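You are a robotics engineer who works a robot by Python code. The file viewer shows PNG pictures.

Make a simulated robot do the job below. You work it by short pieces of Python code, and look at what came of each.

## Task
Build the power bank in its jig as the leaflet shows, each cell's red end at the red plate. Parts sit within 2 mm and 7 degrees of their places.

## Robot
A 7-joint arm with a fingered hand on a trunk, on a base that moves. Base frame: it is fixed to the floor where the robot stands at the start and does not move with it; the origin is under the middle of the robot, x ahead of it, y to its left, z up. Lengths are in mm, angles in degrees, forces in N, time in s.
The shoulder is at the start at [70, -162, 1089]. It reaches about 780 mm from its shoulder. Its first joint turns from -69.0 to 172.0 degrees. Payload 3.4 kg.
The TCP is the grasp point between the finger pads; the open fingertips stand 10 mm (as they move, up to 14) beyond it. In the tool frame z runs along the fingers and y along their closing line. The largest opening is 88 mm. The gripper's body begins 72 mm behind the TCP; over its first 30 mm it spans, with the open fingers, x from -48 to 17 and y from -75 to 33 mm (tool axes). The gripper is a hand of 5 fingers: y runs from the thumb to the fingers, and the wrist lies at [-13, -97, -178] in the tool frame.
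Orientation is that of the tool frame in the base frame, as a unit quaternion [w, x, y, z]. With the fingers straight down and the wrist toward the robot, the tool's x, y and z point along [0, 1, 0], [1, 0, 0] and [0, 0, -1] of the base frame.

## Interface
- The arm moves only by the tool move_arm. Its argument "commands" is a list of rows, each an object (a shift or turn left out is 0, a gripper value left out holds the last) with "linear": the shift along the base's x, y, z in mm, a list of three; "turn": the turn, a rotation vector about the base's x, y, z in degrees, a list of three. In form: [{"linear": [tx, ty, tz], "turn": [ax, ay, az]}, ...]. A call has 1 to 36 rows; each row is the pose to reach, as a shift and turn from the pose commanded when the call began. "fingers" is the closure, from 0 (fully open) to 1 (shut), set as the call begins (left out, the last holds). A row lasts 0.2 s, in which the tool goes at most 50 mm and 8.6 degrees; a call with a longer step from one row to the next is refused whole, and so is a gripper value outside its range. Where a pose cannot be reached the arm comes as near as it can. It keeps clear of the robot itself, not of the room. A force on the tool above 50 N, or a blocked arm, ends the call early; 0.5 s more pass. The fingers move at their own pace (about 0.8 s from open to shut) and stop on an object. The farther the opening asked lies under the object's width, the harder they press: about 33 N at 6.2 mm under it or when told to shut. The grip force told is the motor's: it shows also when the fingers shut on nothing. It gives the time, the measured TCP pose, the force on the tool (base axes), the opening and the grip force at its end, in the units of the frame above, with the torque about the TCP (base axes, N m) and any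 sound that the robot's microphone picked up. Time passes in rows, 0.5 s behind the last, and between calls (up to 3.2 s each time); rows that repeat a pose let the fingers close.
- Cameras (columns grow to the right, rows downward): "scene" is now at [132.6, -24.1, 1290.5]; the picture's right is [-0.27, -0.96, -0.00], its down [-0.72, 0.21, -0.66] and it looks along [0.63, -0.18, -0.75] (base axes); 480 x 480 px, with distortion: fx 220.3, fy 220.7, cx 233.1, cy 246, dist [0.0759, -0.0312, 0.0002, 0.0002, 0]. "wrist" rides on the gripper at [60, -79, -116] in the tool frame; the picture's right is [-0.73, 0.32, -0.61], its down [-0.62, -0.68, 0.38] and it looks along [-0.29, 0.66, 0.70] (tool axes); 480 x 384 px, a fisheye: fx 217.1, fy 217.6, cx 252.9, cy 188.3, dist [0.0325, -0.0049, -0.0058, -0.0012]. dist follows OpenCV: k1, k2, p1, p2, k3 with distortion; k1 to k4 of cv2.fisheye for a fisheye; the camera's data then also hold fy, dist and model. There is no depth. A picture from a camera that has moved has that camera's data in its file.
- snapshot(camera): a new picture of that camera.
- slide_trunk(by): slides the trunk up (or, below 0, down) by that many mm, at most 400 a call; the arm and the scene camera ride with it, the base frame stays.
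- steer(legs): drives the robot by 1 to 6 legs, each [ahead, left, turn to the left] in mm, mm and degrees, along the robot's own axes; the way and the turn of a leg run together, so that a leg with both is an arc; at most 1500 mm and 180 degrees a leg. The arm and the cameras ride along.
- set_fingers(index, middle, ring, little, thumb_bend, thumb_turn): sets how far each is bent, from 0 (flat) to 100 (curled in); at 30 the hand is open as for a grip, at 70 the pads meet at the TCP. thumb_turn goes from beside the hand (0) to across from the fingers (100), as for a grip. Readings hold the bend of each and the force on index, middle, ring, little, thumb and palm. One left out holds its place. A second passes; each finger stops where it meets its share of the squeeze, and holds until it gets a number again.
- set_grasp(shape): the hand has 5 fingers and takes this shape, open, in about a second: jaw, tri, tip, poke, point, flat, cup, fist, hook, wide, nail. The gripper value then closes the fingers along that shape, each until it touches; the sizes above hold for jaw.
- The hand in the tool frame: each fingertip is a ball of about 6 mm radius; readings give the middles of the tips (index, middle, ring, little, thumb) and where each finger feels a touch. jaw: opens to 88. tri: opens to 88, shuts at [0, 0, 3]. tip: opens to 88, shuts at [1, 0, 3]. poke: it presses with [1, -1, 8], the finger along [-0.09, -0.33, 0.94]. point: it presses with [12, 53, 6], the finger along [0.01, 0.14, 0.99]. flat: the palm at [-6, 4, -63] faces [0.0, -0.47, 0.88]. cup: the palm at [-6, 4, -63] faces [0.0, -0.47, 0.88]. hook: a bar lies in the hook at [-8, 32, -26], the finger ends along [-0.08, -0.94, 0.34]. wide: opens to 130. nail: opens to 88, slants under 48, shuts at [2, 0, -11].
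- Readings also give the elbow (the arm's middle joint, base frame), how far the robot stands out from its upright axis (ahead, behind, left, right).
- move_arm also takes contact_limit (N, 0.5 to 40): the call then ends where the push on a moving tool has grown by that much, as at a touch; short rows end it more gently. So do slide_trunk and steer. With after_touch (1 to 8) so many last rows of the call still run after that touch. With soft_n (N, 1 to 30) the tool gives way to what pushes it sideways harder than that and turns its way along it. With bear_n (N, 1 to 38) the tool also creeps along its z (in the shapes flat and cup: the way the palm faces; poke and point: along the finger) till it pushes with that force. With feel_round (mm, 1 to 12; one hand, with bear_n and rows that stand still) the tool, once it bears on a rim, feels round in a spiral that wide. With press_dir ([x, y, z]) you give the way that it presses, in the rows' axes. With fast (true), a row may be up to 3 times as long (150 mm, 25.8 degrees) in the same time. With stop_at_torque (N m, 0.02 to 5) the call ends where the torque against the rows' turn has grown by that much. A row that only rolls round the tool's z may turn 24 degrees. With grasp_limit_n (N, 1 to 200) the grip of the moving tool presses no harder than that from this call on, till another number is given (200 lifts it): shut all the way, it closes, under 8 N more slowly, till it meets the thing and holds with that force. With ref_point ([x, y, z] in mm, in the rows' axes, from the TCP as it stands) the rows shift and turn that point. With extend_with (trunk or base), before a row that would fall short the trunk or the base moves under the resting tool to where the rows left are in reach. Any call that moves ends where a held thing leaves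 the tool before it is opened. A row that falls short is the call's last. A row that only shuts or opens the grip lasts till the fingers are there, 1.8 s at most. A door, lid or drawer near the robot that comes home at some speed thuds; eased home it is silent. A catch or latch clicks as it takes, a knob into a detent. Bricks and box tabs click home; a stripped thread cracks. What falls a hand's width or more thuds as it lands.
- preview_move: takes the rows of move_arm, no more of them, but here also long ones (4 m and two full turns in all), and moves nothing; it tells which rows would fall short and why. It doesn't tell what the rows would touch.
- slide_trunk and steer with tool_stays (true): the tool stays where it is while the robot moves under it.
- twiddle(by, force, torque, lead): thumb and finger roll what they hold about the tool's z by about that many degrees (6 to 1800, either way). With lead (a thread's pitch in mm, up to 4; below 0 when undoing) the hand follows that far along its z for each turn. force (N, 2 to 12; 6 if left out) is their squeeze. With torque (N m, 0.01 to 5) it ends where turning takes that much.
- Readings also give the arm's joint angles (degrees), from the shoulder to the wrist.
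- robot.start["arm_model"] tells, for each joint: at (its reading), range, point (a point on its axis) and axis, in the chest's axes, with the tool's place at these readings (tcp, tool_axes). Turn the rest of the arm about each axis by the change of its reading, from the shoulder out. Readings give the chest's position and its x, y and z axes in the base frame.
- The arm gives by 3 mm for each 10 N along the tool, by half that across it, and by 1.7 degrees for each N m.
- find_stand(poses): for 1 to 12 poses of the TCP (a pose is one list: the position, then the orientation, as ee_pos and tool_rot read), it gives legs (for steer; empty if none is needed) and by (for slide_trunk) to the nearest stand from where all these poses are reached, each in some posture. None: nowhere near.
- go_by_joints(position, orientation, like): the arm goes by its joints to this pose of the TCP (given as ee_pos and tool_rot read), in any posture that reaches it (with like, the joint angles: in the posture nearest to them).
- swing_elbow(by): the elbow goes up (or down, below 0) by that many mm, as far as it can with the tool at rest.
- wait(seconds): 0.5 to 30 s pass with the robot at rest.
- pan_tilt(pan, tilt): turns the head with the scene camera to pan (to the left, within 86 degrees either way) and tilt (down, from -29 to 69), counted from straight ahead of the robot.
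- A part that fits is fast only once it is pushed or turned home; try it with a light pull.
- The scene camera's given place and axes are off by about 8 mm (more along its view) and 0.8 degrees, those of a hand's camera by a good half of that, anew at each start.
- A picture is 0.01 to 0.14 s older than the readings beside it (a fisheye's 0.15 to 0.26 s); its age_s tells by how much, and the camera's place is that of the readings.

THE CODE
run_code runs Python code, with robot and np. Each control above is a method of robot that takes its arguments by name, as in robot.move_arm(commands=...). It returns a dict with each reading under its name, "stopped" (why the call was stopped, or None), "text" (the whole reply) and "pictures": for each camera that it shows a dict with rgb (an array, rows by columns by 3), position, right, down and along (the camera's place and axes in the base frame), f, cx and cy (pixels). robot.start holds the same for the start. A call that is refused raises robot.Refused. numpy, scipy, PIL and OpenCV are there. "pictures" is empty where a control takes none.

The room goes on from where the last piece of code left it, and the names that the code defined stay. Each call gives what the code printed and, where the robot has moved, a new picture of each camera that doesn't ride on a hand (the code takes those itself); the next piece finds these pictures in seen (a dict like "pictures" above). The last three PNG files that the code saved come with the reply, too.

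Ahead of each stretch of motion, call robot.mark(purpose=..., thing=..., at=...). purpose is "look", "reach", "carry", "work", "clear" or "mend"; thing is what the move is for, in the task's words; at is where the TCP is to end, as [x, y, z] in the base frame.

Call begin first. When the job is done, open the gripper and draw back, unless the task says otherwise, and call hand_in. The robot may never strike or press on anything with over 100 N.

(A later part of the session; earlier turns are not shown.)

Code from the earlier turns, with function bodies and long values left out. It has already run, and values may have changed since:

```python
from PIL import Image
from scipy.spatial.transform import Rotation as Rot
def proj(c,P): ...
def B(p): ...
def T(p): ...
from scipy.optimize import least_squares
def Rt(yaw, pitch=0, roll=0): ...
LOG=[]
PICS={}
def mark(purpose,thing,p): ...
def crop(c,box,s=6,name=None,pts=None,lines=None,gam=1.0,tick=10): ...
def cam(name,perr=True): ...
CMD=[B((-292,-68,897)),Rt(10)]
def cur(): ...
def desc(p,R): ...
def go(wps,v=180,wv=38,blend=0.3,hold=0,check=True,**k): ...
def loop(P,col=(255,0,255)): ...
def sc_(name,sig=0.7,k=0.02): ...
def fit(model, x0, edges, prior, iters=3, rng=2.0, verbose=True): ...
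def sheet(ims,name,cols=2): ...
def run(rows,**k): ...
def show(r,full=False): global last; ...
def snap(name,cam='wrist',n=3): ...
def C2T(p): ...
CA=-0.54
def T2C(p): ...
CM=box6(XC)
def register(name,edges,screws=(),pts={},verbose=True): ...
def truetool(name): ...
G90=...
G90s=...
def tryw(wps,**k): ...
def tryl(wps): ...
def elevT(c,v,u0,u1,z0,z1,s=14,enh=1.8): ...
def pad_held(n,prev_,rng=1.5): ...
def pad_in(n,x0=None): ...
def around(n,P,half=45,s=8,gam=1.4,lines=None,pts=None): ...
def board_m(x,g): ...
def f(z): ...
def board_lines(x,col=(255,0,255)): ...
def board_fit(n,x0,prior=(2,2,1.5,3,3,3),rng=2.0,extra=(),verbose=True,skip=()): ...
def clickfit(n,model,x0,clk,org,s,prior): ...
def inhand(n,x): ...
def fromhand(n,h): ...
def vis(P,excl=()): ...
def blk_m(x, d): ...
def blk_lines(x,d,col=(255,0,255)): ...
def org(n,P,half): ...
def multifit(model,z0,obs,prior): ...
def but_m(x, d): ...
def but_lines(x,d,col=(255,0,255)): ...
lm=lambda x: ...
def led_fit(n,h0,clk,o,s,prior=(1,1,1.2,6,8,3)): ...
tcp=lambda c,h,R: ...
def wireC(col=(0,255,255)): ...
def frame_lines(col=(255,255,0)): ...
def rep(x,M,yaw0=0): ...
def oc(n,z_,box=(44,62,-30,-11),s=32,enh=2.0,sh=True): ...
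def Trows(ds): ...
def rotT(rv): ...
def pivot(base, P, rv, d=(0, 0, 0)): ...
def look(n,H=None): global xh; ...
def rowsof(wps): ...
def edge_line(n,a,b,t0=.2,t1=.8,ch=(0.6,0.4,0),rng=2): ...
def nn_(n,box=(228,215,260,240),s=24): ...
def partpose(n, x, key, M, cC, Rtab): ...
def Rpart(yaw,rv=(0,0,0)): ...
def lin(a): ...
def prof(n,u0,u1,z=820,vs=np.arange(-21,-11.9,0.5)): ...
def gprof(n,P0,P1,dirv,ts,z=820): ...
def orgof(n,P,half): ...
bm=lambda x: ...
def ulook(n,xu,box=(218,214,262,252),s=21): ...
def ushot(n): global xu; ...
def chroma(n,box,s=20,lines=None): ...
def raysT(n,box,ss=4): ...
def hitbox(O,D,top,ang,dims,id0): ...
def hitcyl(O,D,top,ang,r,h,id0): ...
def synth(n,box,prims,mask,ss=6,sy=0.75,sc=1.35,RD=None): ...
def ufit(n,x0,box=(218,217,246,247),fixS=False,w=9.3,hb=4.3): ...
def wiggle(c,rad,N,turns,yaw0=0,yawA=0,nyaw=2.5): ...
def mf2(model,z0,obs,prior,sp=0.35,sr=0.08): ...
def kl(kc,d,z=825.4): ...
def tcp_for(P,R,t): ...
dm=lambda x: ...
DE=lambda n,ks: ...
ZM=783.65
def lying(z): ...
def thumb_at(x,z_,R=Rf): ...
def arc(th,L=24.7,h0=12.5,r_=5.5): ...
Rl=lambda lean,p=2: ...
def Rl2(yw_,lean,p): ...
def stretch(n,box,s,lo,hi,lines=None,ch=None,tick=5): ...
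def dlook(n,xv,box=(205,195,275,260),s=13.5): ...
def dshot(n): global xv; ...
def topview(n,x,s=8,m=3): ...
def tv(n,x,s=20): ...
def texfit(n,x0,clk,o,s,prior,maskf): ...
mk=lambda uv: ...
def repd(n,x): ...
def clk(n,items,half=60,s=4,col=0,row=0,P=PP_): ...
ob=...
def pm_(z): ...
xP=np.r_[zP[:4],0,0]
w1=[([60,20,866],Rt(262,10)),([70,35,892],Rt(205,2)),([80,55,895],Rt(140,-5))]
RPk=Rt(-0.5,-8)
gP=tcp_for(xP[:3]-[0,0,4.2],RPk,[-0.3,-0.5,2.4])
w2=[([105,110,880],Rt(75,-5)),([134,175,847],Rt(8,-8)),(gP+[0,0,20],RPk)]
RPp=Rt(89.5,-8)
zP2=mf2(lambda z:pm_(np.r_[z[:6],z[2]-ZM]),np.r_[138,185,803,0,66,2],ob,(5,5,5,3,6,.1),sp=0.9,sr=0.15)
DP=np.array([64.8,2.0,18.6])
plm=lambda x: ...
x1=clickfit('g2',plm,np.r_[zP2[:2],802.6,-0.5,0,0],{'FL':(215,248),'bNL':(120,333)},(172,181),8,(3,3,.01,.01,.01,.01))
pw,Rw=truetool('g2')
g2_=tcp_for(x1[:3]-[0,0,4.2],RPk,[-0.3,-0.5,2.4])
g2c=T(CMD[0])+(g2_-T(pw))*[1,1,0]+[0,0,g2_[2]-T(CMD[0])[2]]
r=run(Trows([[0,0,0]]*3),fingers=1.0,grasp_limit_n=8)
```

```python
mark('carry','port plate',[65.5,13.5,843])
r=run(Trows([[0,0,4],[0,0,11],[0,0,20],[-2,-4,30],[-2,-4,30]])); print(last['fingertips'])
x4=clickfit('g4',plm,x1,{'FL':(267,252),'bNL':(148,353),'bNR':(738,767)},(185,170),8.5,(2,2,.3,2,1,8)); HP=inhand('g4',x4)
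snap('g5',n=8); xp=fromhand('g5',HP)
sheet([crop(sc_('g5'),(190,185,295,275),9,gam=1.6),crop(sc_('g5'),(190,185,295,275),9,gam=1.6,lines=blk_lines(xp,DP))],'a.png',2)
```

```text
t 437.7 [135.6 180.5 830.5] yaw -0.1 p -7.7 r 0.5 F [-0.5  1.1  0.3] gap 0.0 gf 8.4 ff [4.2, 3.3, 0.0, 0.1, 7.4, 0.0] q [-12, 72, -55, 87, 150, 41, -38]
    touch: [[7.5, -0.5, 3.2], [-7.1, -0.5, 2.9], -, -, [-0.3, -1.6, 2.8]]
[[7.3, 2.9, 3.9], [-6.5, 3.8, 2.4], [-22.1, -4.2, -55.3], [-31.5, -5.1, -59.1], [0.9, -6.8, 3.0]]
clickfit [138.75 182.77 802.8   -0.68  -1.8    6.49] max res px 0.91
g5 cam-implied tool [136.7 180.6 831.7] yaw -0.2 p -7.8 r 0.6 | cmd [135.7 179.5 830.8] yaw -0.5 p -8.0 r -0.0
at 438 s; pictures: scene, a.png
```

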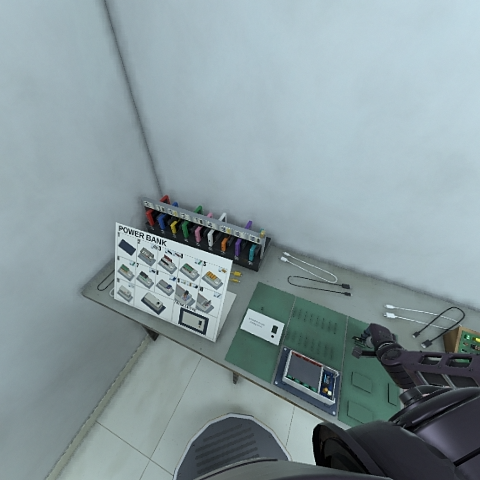

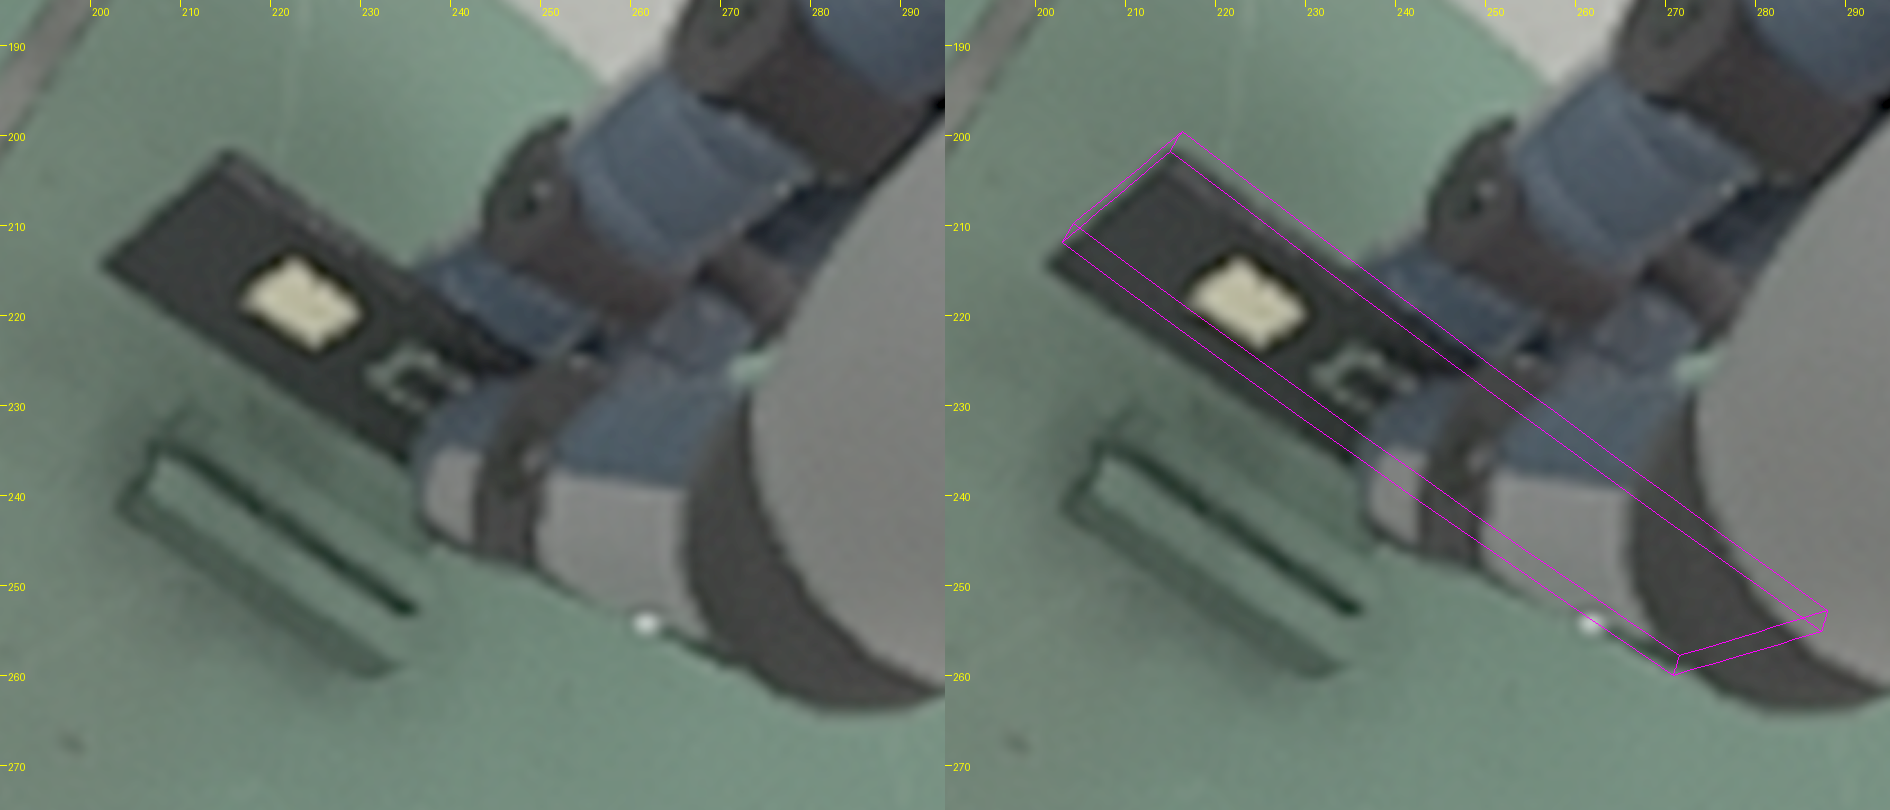

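```python
DP=np.array([65.2,2.0,18.3])
def pl_edges(n): return DE(n,[('FL','FR',{'t0':0.02,'t1':0.28,'n':8}),('bNL','bNR',{'t0':0.02,'t1':0.48,'n':12}),('NL','bNL',{'n':7,'t0':0.15,'t1':0.88})])
# calibrate edge bias on the upright plate in its holder
for n in ('g2','g3'):
    x0=clickfit(n,plm,x1,{'FL':(215,248),'bNL':(120,333)},(172,181),8,(3,3,.01,.01,.01,.01)) if n=='g2' else x1+[0,0.7,0,0,0,0]
    fit(plm,x0,DE(n,[('FL','FR',{'t0':0.02,'t1':0.4,'n':10}),('bNL','bNR',{'t0':0.02,'t1':0.24,'n':7}),('NL','bNL',{'n':7,'t0':0.15,'t1':0.88})]),(2,2,.01,5,5,10),rng=1.5)
xp=clickfit('g5',plm,xp,{'FL':(229,146),'bNL':(98,265)},(190,185),9,(.5,.5,.3,3,2,5))
xp=fit(plm,xp,pl_edges('g5')+DE('g5',[('bNL','bNR',{'t0':0.89,'t1':0.96,'n':3})]),(1,1,.3,5,3,8),rng=1.5)
HP=inhand('g5',xp); print(HP[0].round(2),'\n',HP[1].round(3))
sheet([crop(sc_('g5'),(190,185,295,275),9,gam=1.6),crop(sc_('g5'),(190,185,295,275),9,gam=1.6,lines=blk_lines(xp,DP))],'a.png',2)
```

```text
clickfit [138.66 182.36 802.6   -0.5    0.     0.  ] max res px 0.48
fit [138.17 179.65 802.6   -3.93  -0.17   3.44]
   [('g2', 'FL', 'FR', 7, 0.23), ('g2', 'bNL', 'bNR', 7, 0.01), ('g2', 'NL', 'bNL', 7, -0.0)]
fit [138.35 183.66 802.6   -0.46   0.1   -0.58]
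   [('g3', 'FL', 'FR', 5, 0.01), ('g3', 'bNL', 'bNR', 7, 0.01), ('g3', 'NL', 'bNL', 7, 0.01)]
clickfit [137.51 179.54 832.68   2.27  -1.05   2.39] max res px 0.27
fit [137.12 179.81 832.69   2.56  -1.03   0.78]
   [('g5', 'FL', 'FR', 8, 0.0), ('g5', 'bNL', 'bNR', 11, -0.01), ('g5', 'NL', 'bNL', 7, -0.01), ('g5', 'bNL', 'bNR', 3, -0.03)]
[-1.03 -0.42 -1.77] 
 [[-0.999  0.047  0.026]
 [ 0.05   0.991  0.12 ]
 [-0.02   0.121 -0.992]]
at 438 s; pictures: a.png
```

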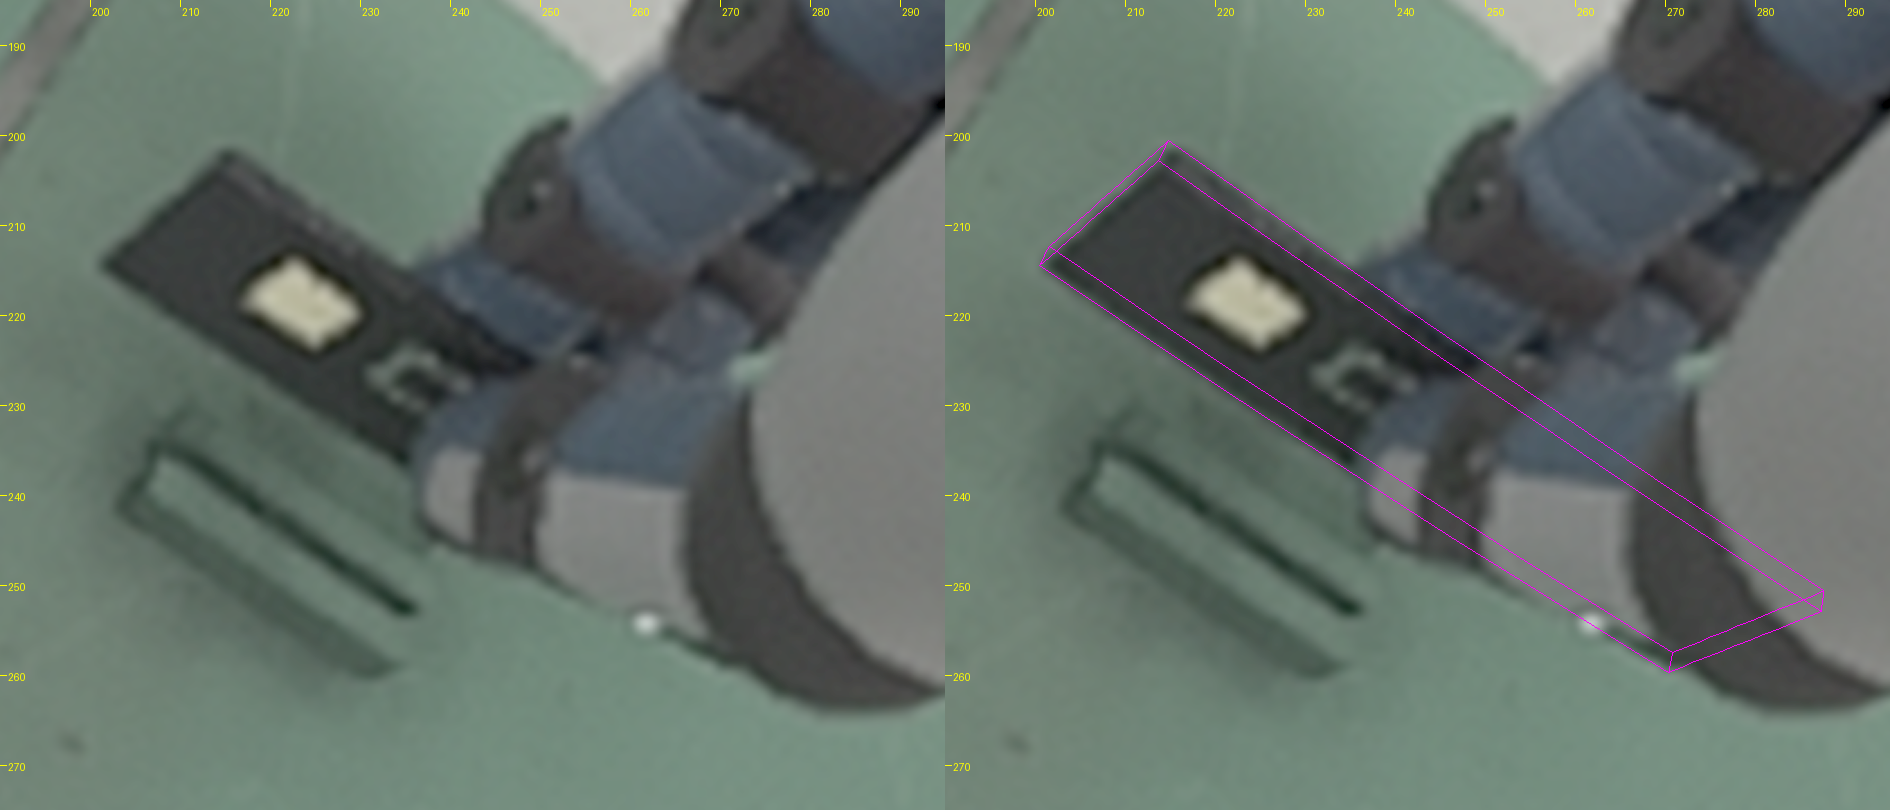

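```python
p1,R1=partpose('g5',xp,'b',plm(xp),[62.3,0,840.5],Rpart(90)); print(desc(B(p1),R1))
Pc=T(cur()[0]); wps=[(Pc+[-8,-18,22],Rt(8,-8)),([85,70,878],Rt(65,-8)),(p1+[1,3,13],R1),(p1,R1)]
print(tryw(wps,v=140),tryl(wps+[(p1-[0,0,22],R1)]))
r=go(wps,v=140,hold=1)
snap('g6',n=8); print(G90,G90s)
register('g6',G90,G90s)
def plook(n,xp,box=(190,185,295,275),s=9):
    ch=[]
    for sg in (-1,1): ch+=loop([C2T([62.35,sg*29.2,834.4]),C2T([62.35,sg*33.1,834.4]),C2T([64.7,sg*33.1,834.4])],(255,255,0))[:2]+loop([C2T([64.7,sg*28,836.5]),C2T([64.7,sg*36.7,836.5]),C2T([67,sg*39,836.5]),C2T([67,sg*28,836.5])],(0,255,255))
    sheet([crop(sc_(n),box,s,gam=1.5),crop(sc_(n),box,s,gam=1.5,lines=blk_lines(xp,DP)+ch)],'a.png',2)
def repp(x):
    M=plm(x); print('bottom near',T2C((M['bNL']+M['bFL'])/2).round(2),'far',T2C((M['bNR']+M['bFR'])/2).round(2),'ang',(x[3:6]-[90+CA,0,0]).round(1))
xp=fromhand('g6',HP); repp(xp); plook('g6',xp)
crop(sc_('g6'),(100,40,400,340),5,gam=1.2,tick=20,lines=[(CM[e[0]],CM[e[1]],(255,0,255)) for e in G90]).save('b.png')
```

```text
[ 63.4  11.5 857. ] yaw 86.4 p -7.2 r 1.0
(12, 'every row is in reach') every row is in reach
t 440.8 [ 64.   12.7 856.5] yaw 86.6 p -7.0 r 1.3 F [-0.5 -0.2  0.3] gap 0.0 gf 7.8 ff [5.3, 2.9, 0.1, 0.0, 8.1, 0.0] q [-15, 80, -64, 96, 44, 25, -3]
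    touch: [[6.5, -0.5, 3.3], [-8.3, 0.1, 2.8], -, -, [1.1, -2.6, 3.2]]
g6 cam-implied tool [ 63.1  12.5 857.4] yaw 86.6 p -6.9 r 1.5 | cmd [ 63.4  11.5 857. ] yaw 86.4 p -7.2 r 1.0
[('tNL', 'tFL', {'t1': 0.4}), ('bNL', 'bNR', {'t0': 0.2, 't1': 0.85}), ('iNL', 'iNR', {'t0': 0.05, 't1': 0.6}), ('tNR', 'tFR', {'t0': 0.02, 't1': 0.12, 'n': 3}), ('tNL', 'bNL', {'t1': 0.5, 'n': 4})] [('bNL', 'bNR', {'t0': 0.2, 't1': 0.85}), ('tNR', 'tFR', {'t0': 0.02, 't1': 0.12, 'n': 3}), ('tNL', 'bNL', {'t1': 0.5, 'n': 4}), ('iNL', 'iNR', {'t0': 0.5, 't1': 0.95})]
Traceback (most recent call last):
  File "code273", line 6, in <module>
    register('g6',G90,G90s)
    ~~~~~~~~^^^^^^^^^^^^^^^
  File "code46", line 9, in register
    uv,r_=blobc(cam(name,False),PTS[k],3.6); u2,ok=blob2(c,blob(c,uv,r_+3),int(r_+4))
                                ~~~^^^
TypeError: unhashable type: 'dict'
at 441 s; pictures: scene
```

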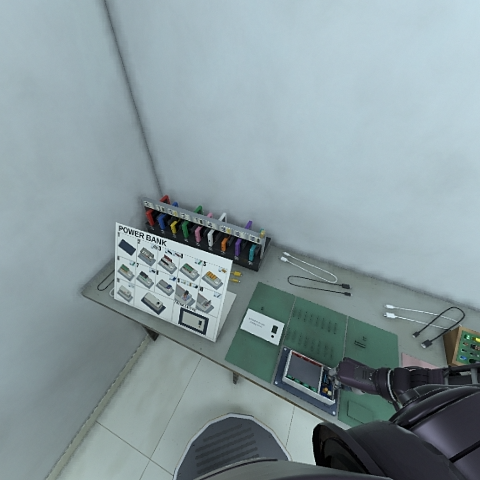

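```python
GR=[('tNL','tFL',{'t1':0.4}),('bNL','bNR',{'t0':0.2,'t1':0.85}),('iNL','iNR',{'t0':0.05,'t1':0.85,'n':16}),('bNR','bFR',{'t0':0.2,'t1':0.8}),('tNL','bNL',{'t1':0.5,'n':4})]
register('g6',GR,('sNR','sNL','sFR'))
def plook(n,xp,box=(190,185,295,275),s=9):
    ch=[]
    for sg in (-1,1): ch+=loop([C2T([62.35,sg*29.2,834.4]),C2T([62.35,sg*33.1,834.4]),C2T([64.7,sg*33.1,834.4])],(255,255,0))[:2]+loop([C2T([64.7,sg*28,836.5]),C2T([64.7,sg*36.7,836.5]),C2T([67,sg*39,836.5]),C2T([67,sg*28,836.5])],(0,255,255))
    sheet([crop(sc_(n),box,s,gam=1.5),crop(sc_(n),box,s,gam=1.5,lines=blk_lines(xp,DP)+ch)],'a.png',2)
def repp(x):
    M=plm(x); print('bottom near',T2C((M['bNL']+M['bFL'])/2).round(2),'far',T2C((M['bNR']+M['bFR'])/2).round(2),'ang',(x[3:6]-[90+CA,0,0]).round(1))
xp=fromhand('g6',HP); repp(xp); plook('g6',xp)
crop(sc_('g6'),(100,40,400,340),5,gam=1.2,tick=20,lines=[(CM[e[0]],CM[e[1]],(255,0,255)) for e in GR]).save('b.png')
```

```text
g6 reg [ 1.6   0.25  0.14  0.05 -0.19 -0.13] ['sNR', 'sFR'] n 56 rms 0.2 tool [ 63.3  14.3 857.9] yaw 86.4 p -7.0 r 1.4
bottom near [ 61.64 -30.72 841.2 ] far [ 62.01  34.48 841.36] ang [-0.3 -0.1  0.1]
at 441 s; pictures: a.png, b.png
```

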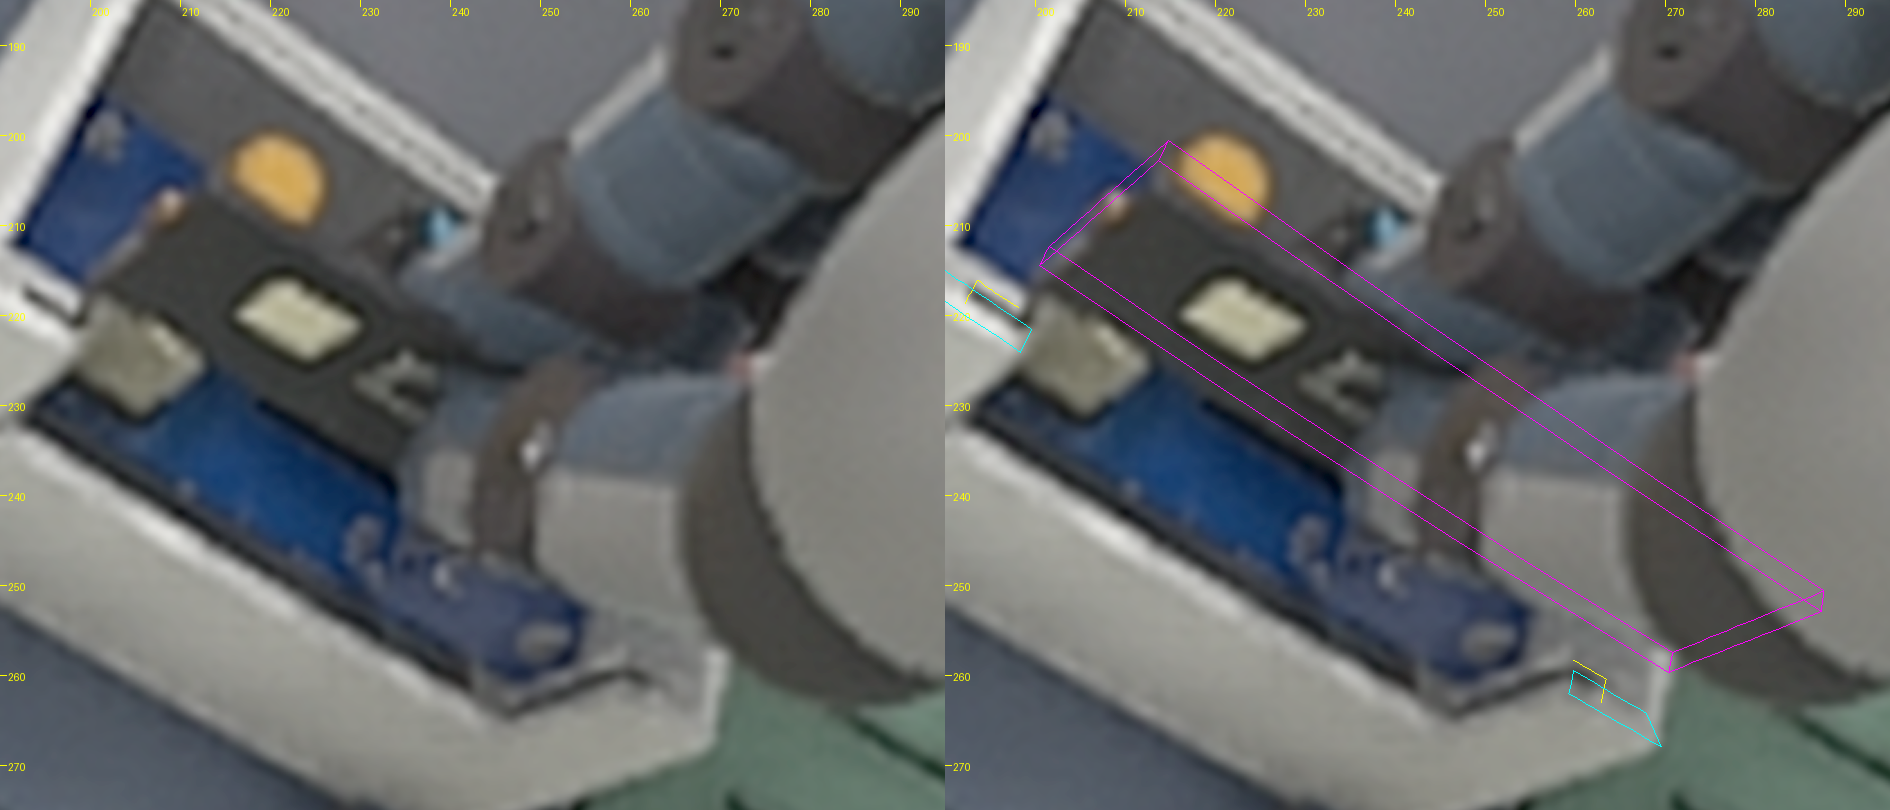

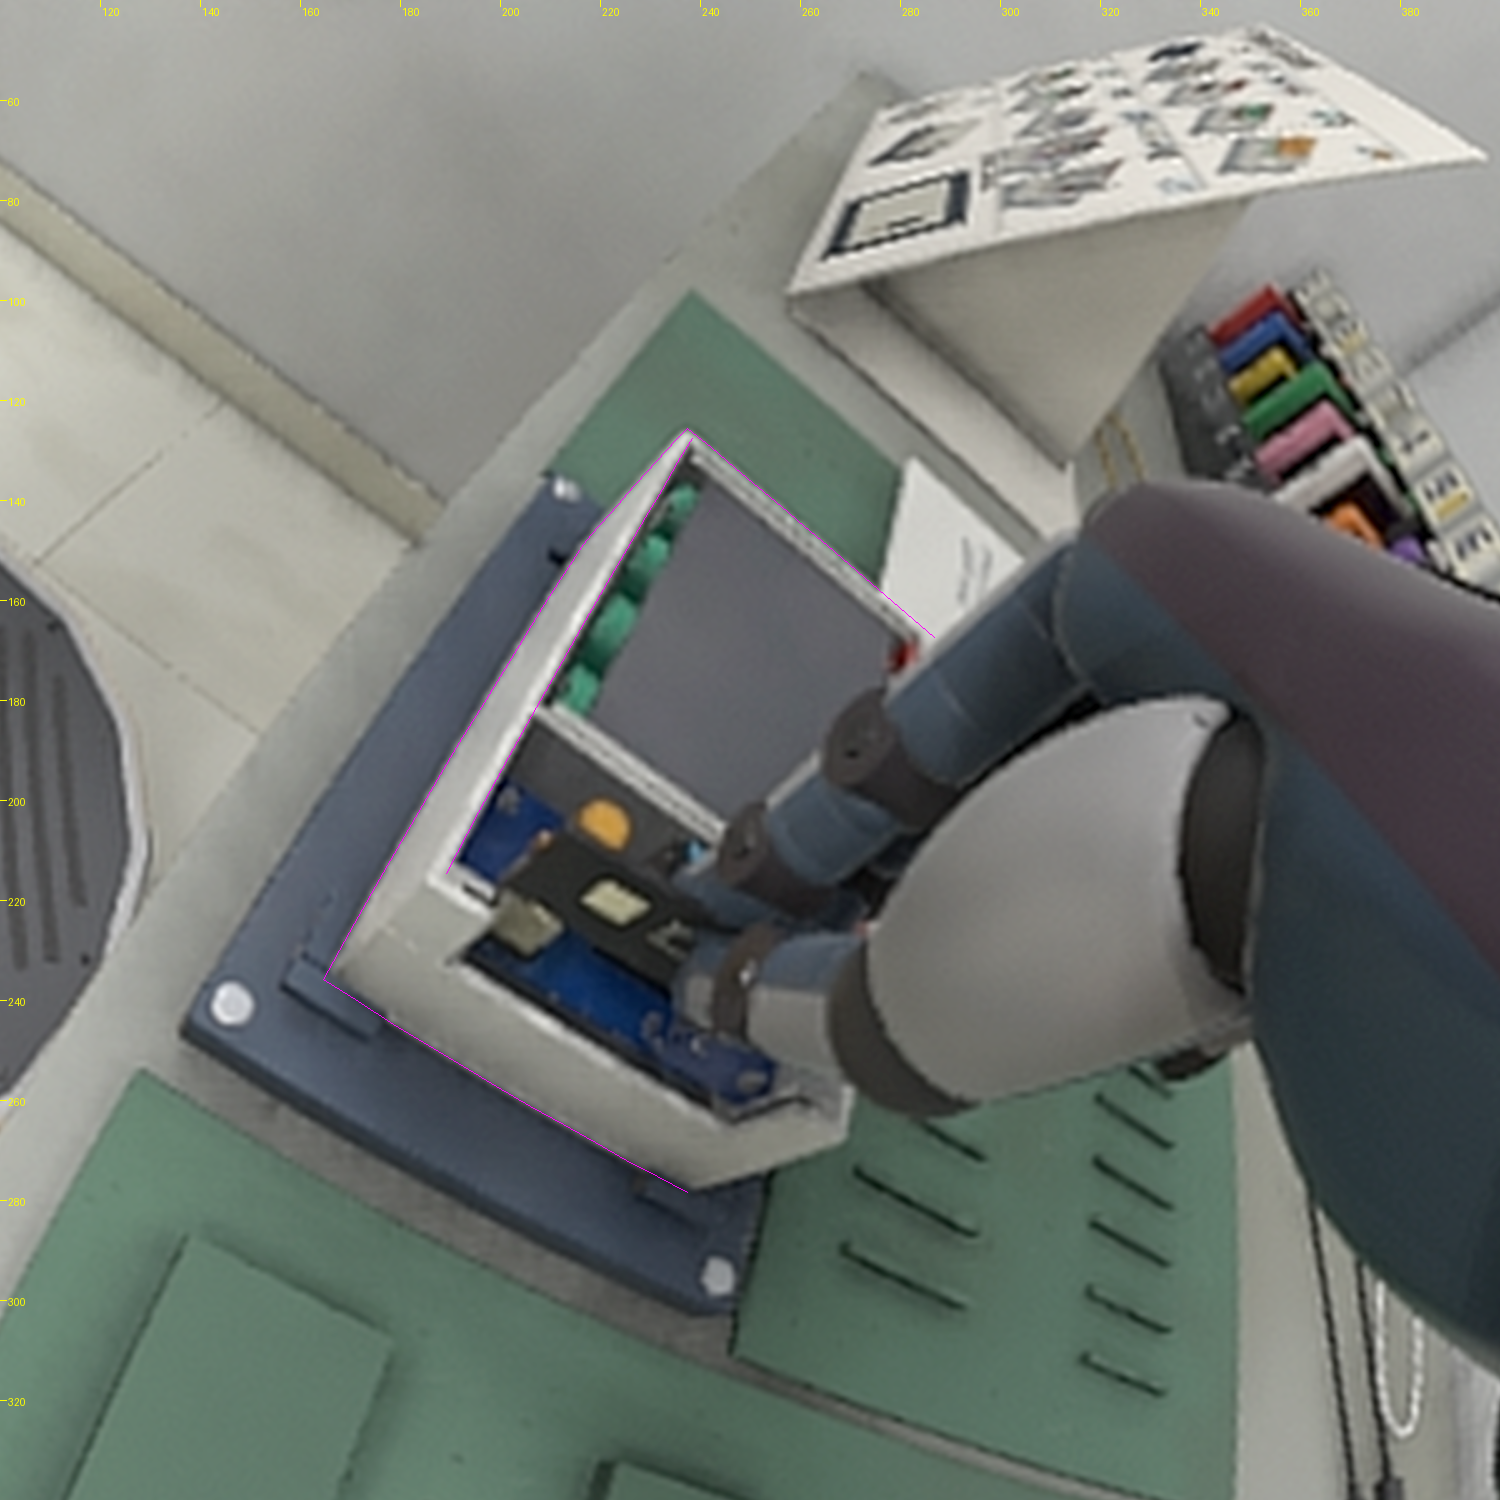

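```python
xp=fromhand('g6',HP); repp(xp)
plook('g6',xp,box=(180,170,305,285),s=7)
Image.fromarray(PICS['g6']['rgb']).resize((1440,1152),Image.LANCZOS).save('b.png')
```

```text
bottom near [ 61.64 -30.72 841.2 ] far [ 62.01  34.48 841.36] ang [-0.3 -0.1  0.1]
at 441 s; pictures: a.png, b.png
```

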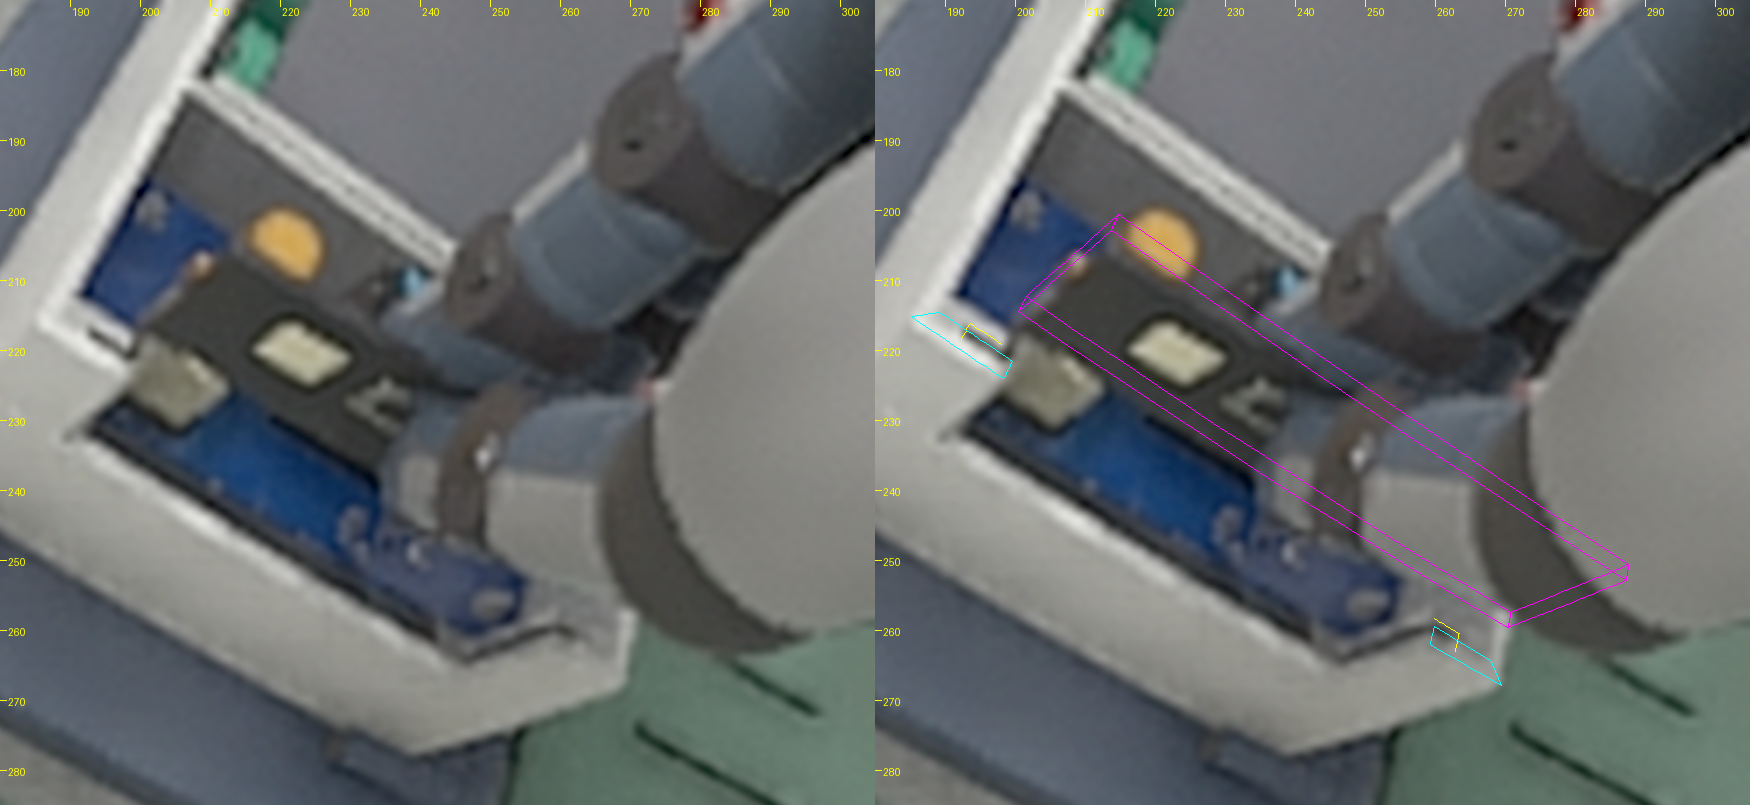

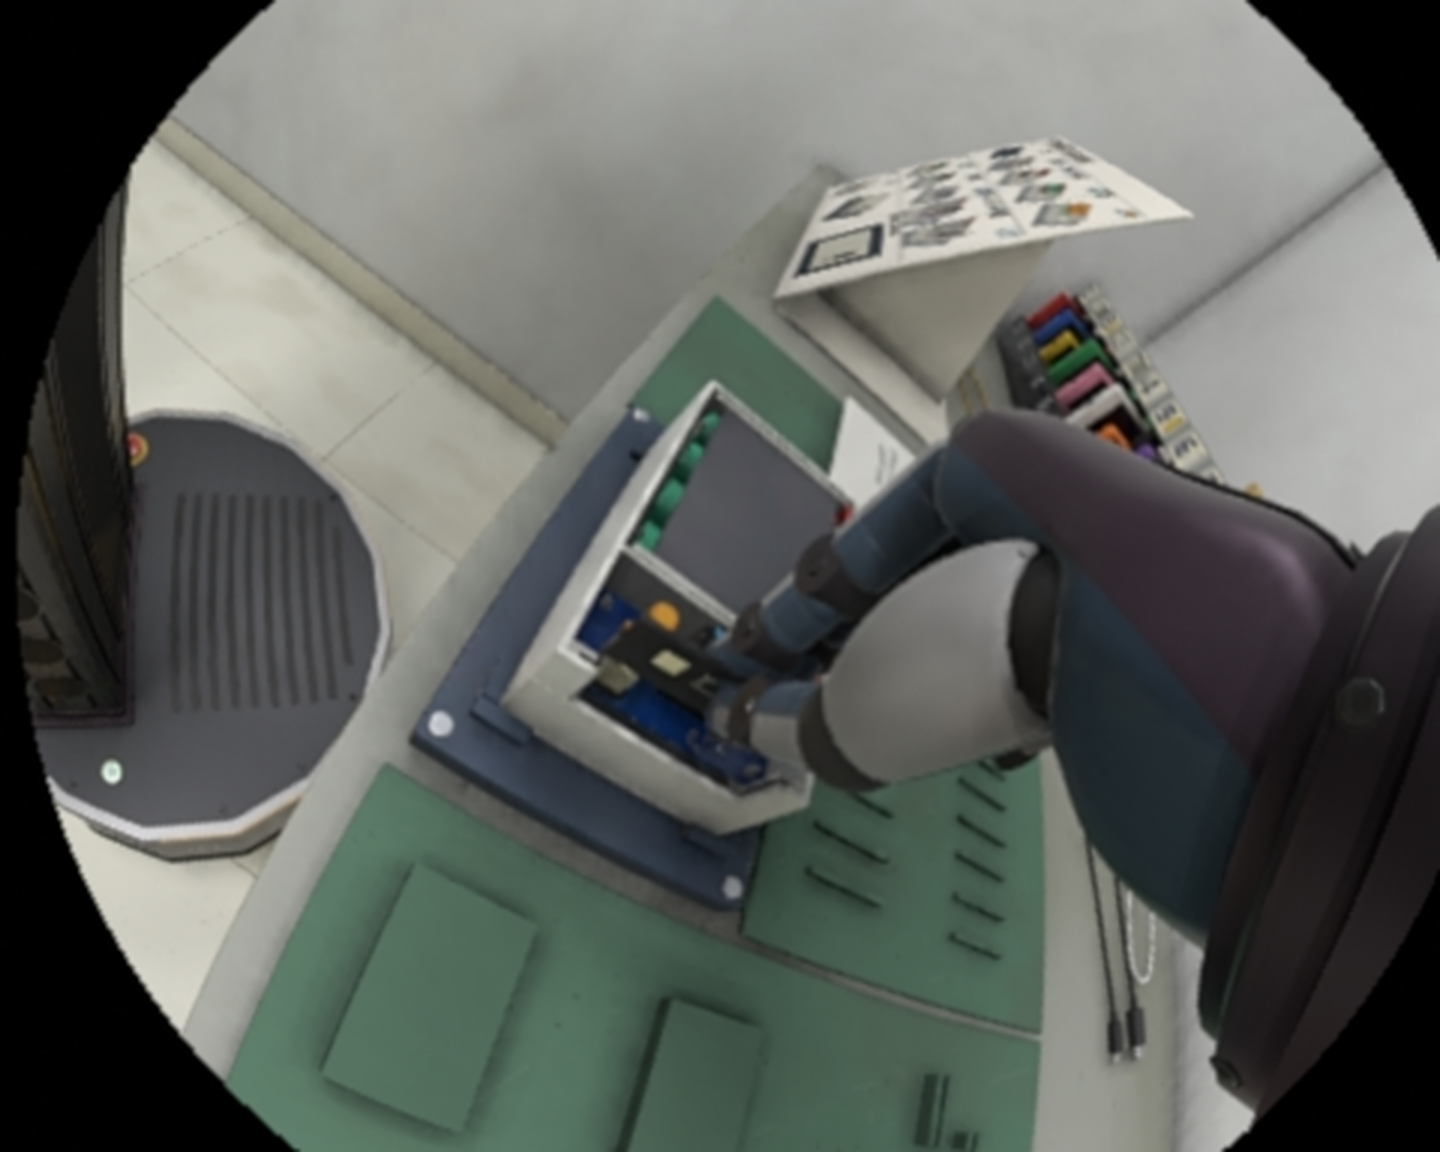

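```python
print([k for k in PICS if k.startswith('g')])
ims=[]
for n in ['g4','g5','g6']:
    if n in PICS:
        ims.append(stretch(n,(185,190,295,280),8,10,150))
        print(n,desc(*truetool(n)))
ims.append(stretch('g6',(185,190,295,280),8,10,150,lines=blk_lines(xp,DP)))
sheet(ims,'a.png',2)
print(LOG[-1]); print(LOG[-2])
```

```text
['gD', 'gA', 'gB', 'gG', 'gH', 'gF', 'gE', 'g1', 'g2', 'g3', 'g4', 'g5', 'g6']
g4 [137.3 183.5 801.1] yaw -0.1 p -7.7 r 0.5
g5 [136.1 180.5 831. ] yaw -0.1 p -7.7 r 0.5
g6 [ 63.3  14.3 857.9] yaw 86.4 p -7.0 r 1.4
time: 440.8
ee_pos: [455.8, -170.7, 856.5]
tool_rot: [0.003, 0.235, 0.97, 0.062]
wrist_force: [0.0, 0.6, 0.3]
ft_torque: [0.0, -0.01, 0.0]
finger_gap: 0.0
gripper_force: 7.8
shape: tri
bend: [69.0, 71.0, 100.0, 100.0, 70.0, 100.0]
finger forces: [5.3, 2.9, 0.1, 0.0, 8.1, 0.0]
fingertips: [[6.4, 1.1, 2.8], [-6.5, 3.8, 2.4], [-22.1, -4.2, -55.3], [-30.6, -5.7, -60.1], [0.0, -6.8, 3.0]]
touch: [[6.5, -0.5, 3.3], [-8.3, 0.1, 2.8], -, -, [1.1, -2.6, 3.2]]
joint angles: [-15.4, 80.0, -64.3, 96.0, 43.5, 25.4, -3.1]
elbow: [382.7, -334.2, 1275.7]
joints allow a turn about the tool's z of: [110.0, -220.0]
trunk travel left (down, up): [-844.0, 96.0]
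robot x, y, heading: [191.9, 90.5, 16.6]
stands out: [261.0, 261.0, 261.0, 526.0]
chest position: [193.2, 88.8, 1356.2]
chest axes: [[0.9583, 0.2857, 0.0004], [-0.2857, 0.9583, 0.0025], [0.0003, -0.0025, 1.0]]
head pan, tilt: [-15.9, 48.8]
time: 437.7
ee_pos: [580.4, -303.9, 830.5]
tool_rot: [0.054, 0.836, 0.544, 0.04]
wrist_force: [1.2, 0.0, 0.3]
ft_torque: [0.01, 0.0, -0.03]
finger_gap: 0.0
gripper_force: 8.4
shape: tri
bend: [68.0, 71.0, 100.0, 100.0, 70.0, 100.0]
finger forces: [4.2, 3.3, 0.0, 0.1, 7.4, 0.0]
fingertips: [[7.3, 2.9, 3.9], [-6.5, 3.8, 2.4], [-22.1, -4.2, -55.3], [-31.5, -5.1, -59.1], [0.9, -6.8, 3.0]]
touch: [[7.5, -0.5, 3.2], [-7.1, -0.5, 2.9], -, -, [-0.3, -1.6, 2.8]]
joint angles: [-12.5, 71.8, -55.0, 86.9, 150.4, 41.1, -37.6]
elbow: [378.3, -319.6, 1239.3]
joints allow a turn about the tool's z of: [10.0, -310.0]
trunk travel left (down, up): [-844.0, 96.0]
robot x, y, heading: [191.9, 90.5, 16.6]
stands out: [287.0, 261.0, 261.0, 538.0]
chest position: [193.3, 88.8, 1356.2]
chest axes: [[0.9583, 0.2857, 0.0004], [-0.2857, 0.9583, 0.0025], [0.0004, -0.0025, 1.0]]
head pan, tilt: [-15.9, 48.8]
at 441 s; pictures: a.png
```

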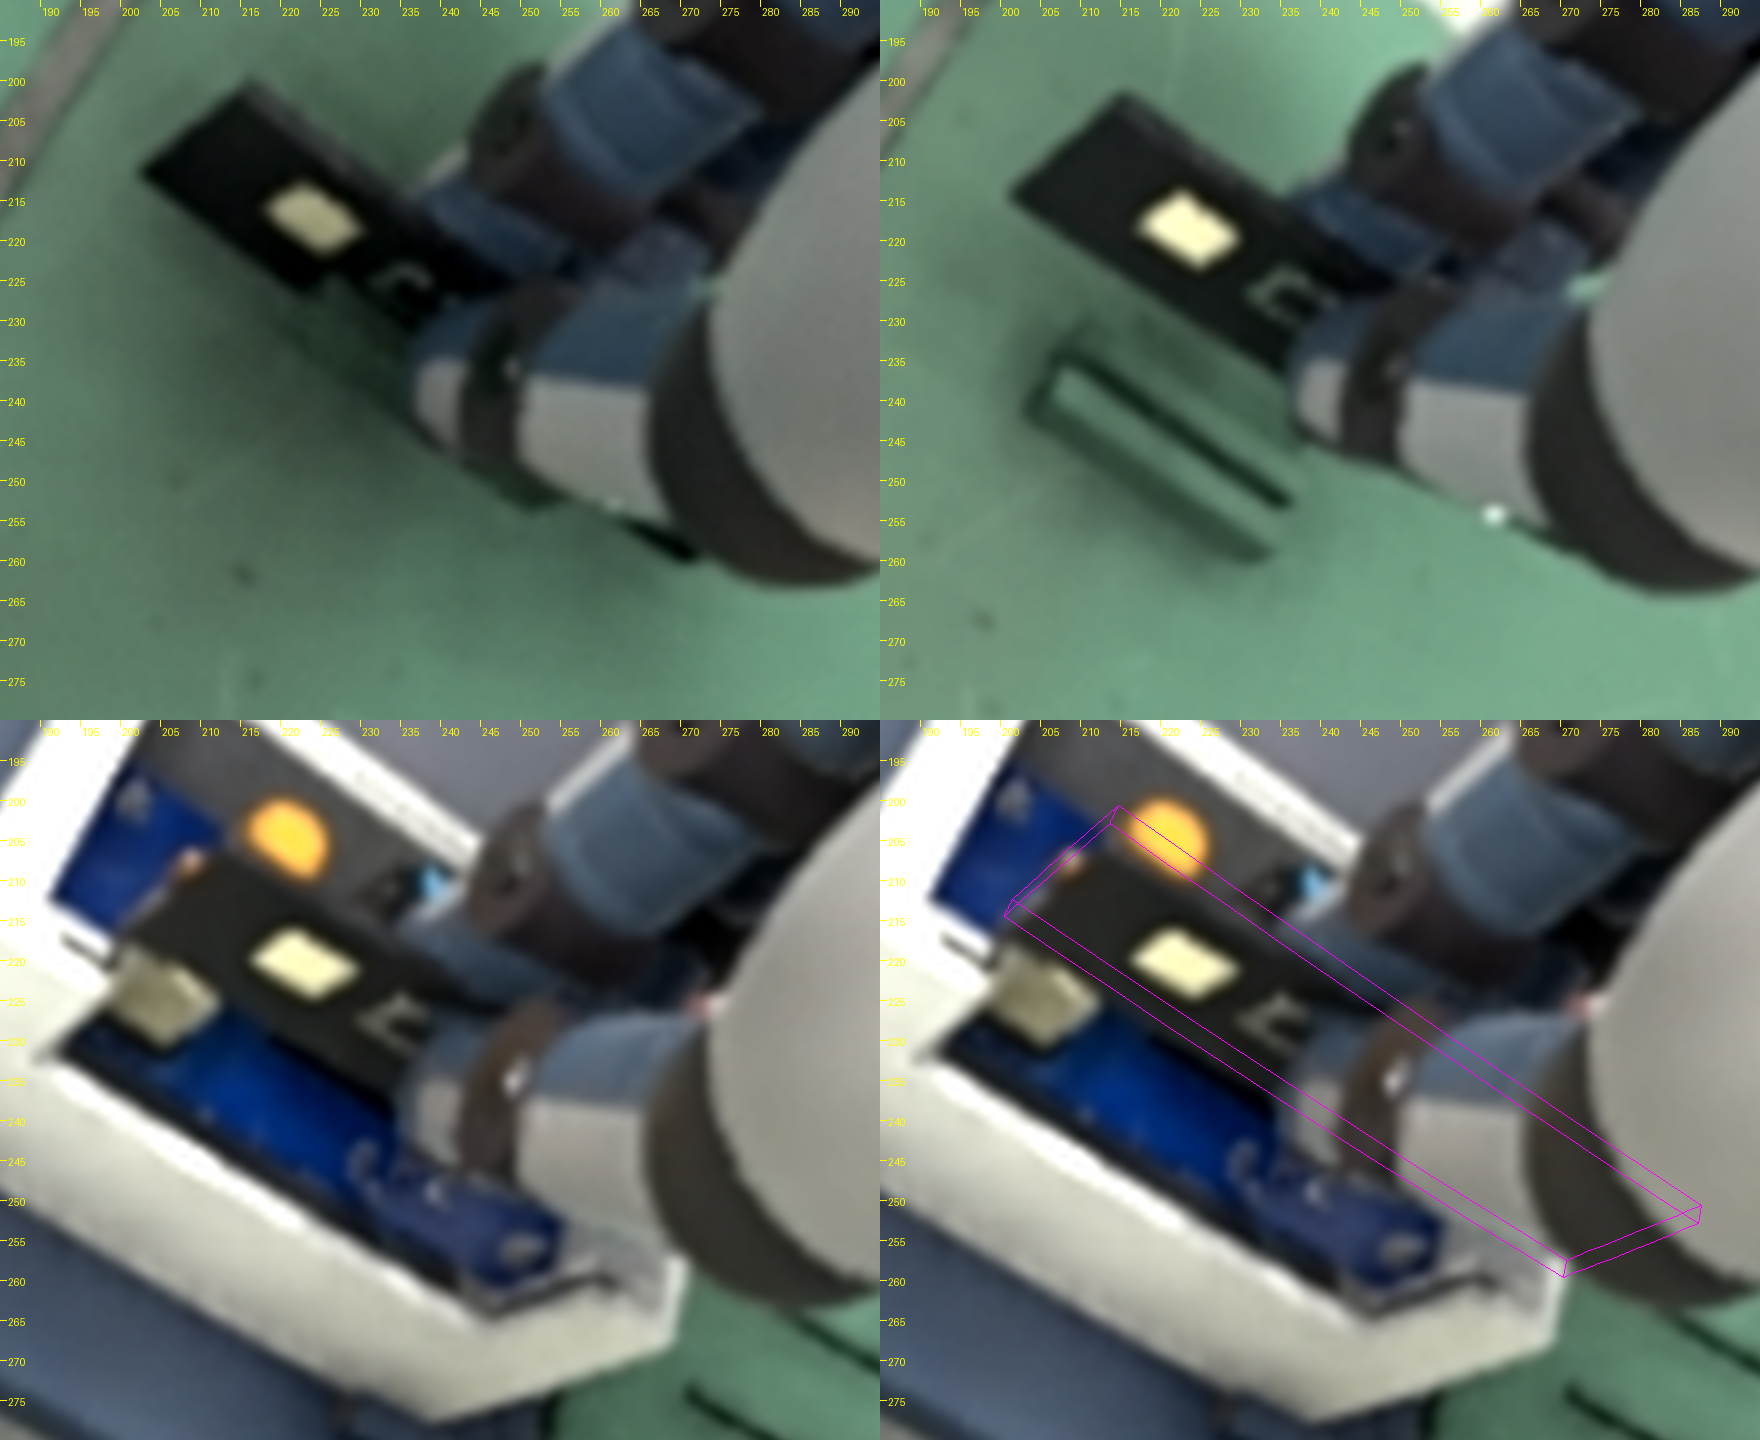

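```python
x5=fromhand('g5',HP)
def plw(x,w):
    M=blk_m(x,DP); R=Rot.from_euler('ZYX',x[3:6],degrees=True).as_matrix()
    for k,(a,b) in {'w1':(w[0],w[3]),'w2':(w[0],w[2]),'w3':(w[1],w[2]),'w4':(w[1],w[3])}.items(): M[k]=x[:3]+R@[a,-DP[1]/2,b]
    return M
c5=cam('g5')
ck={'w1':(217,218.5),'w2':(222.5,213.5),'w3':(230,218.7),'w4':(225,223.6)}
o=least_squares(lambda w:np.concatenate([proj(c5,B(plw(x5,w)[k]))[0]-q for k,q in ck.items()]),[-22,-14,-5,-12]); W=o.x; print(W,o.fun.round(2))
we=lambda n:DE(n,[('w1','w2',{'n':4,'t0':.25,'t1':.75}),('w2','w3',{'n':5,'t0':.2,'t1':.8}),('w3','w4',{'n':4,'t0':.25,'t1':.75}),('w4','w1',{'n':5,'t0':.2,'t1':.8})])
W=fit(lambda w:plw(x5,w),W,we('g5'),[3]*4,rng=1.5)
c6=cam('g6')
ck6={'w1':(216.2,220),'w2':(221.5,216),'w3':(229.7,221),'w4':(224.3,224.7),'FL':(213,204),'bNL':(199.5,216.5)}
x6=clickfit('g6',lambda x:plw(x,W),xp,ck6,(0,0),1,[1,1,1,5,5,6]); repp(x6)
x6b=fit(lambda x:plw(x,W),x6,we('g6')+DE('g6',[('FL','FR',{'t0':0.05,'t1':0.2,'n':6}),('bNL','bNR',{'t0':0.03,'t1':0.48,'n':14}),('NL','bNL',{'n':7,'t0':0.15,'t1':0.88})]),[.7,.7,.7,4,4,5],rng=1.3); repp(x6b)
M=plw(x6b,W)
sheet([stretch('g6',(190,195,250,245),15,20,110),stretch('g6',(190,195,250,245),15,20,110,lines=blk_lines(x6b,DP)+loop([M[k] for k in ('w1','w2','w3','w4')],(0,255,255)))],'a.png',2)
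```

```text
[-23.16291038 -16.80667168  -3.82057558 -11.06438216] [-0.06 -0.39  0.12  0.28  0.4   0.45 -0.49 -0.36]
fit [-23.07 -16.59  -4.19 -10.93]
   [('g5', 'w1', 'w2', 4, -0.0), ('g5', 'w2', 'w3', 5, -0.0), ('g5', 'w3', 'w4', 4, 0.0), ('g5', 'w4', 'w1', 5, -0.0)]
clickfit [ 64.2   15.26 859.39  93.29  -0.58   2.95] max res px 0.3
bottom near [ 63.26 -30.66 840.79] far [ 58.91  34.39 841.44] ang [ 3.8 -0.6  3. ]
fit [ 64.1   15.62 859.09  91.33  -1.68   0.83]
   [('g6', 'w1', 'w2', 4, 0.39), ('g6', 'w2', 'w3', 5, 0.0), ('g6', 'w3', 'w4', 4, -0.15), ('g6', 'w4', 'w1', 5, 0.01), ('g6', 'FL', 'FR', 3, -0.12), ('g6', 'bNL', 'bNR', 14, -0.07), ('g6', 'NL', 'bNL', 7, 0.22)]
bottom near [ 62.71 -29.94 839.84] far [ 60.59  35.2  841.75] ang [ 1.9 -1.7  0.8]
at 441 s; pictures: a.png
```

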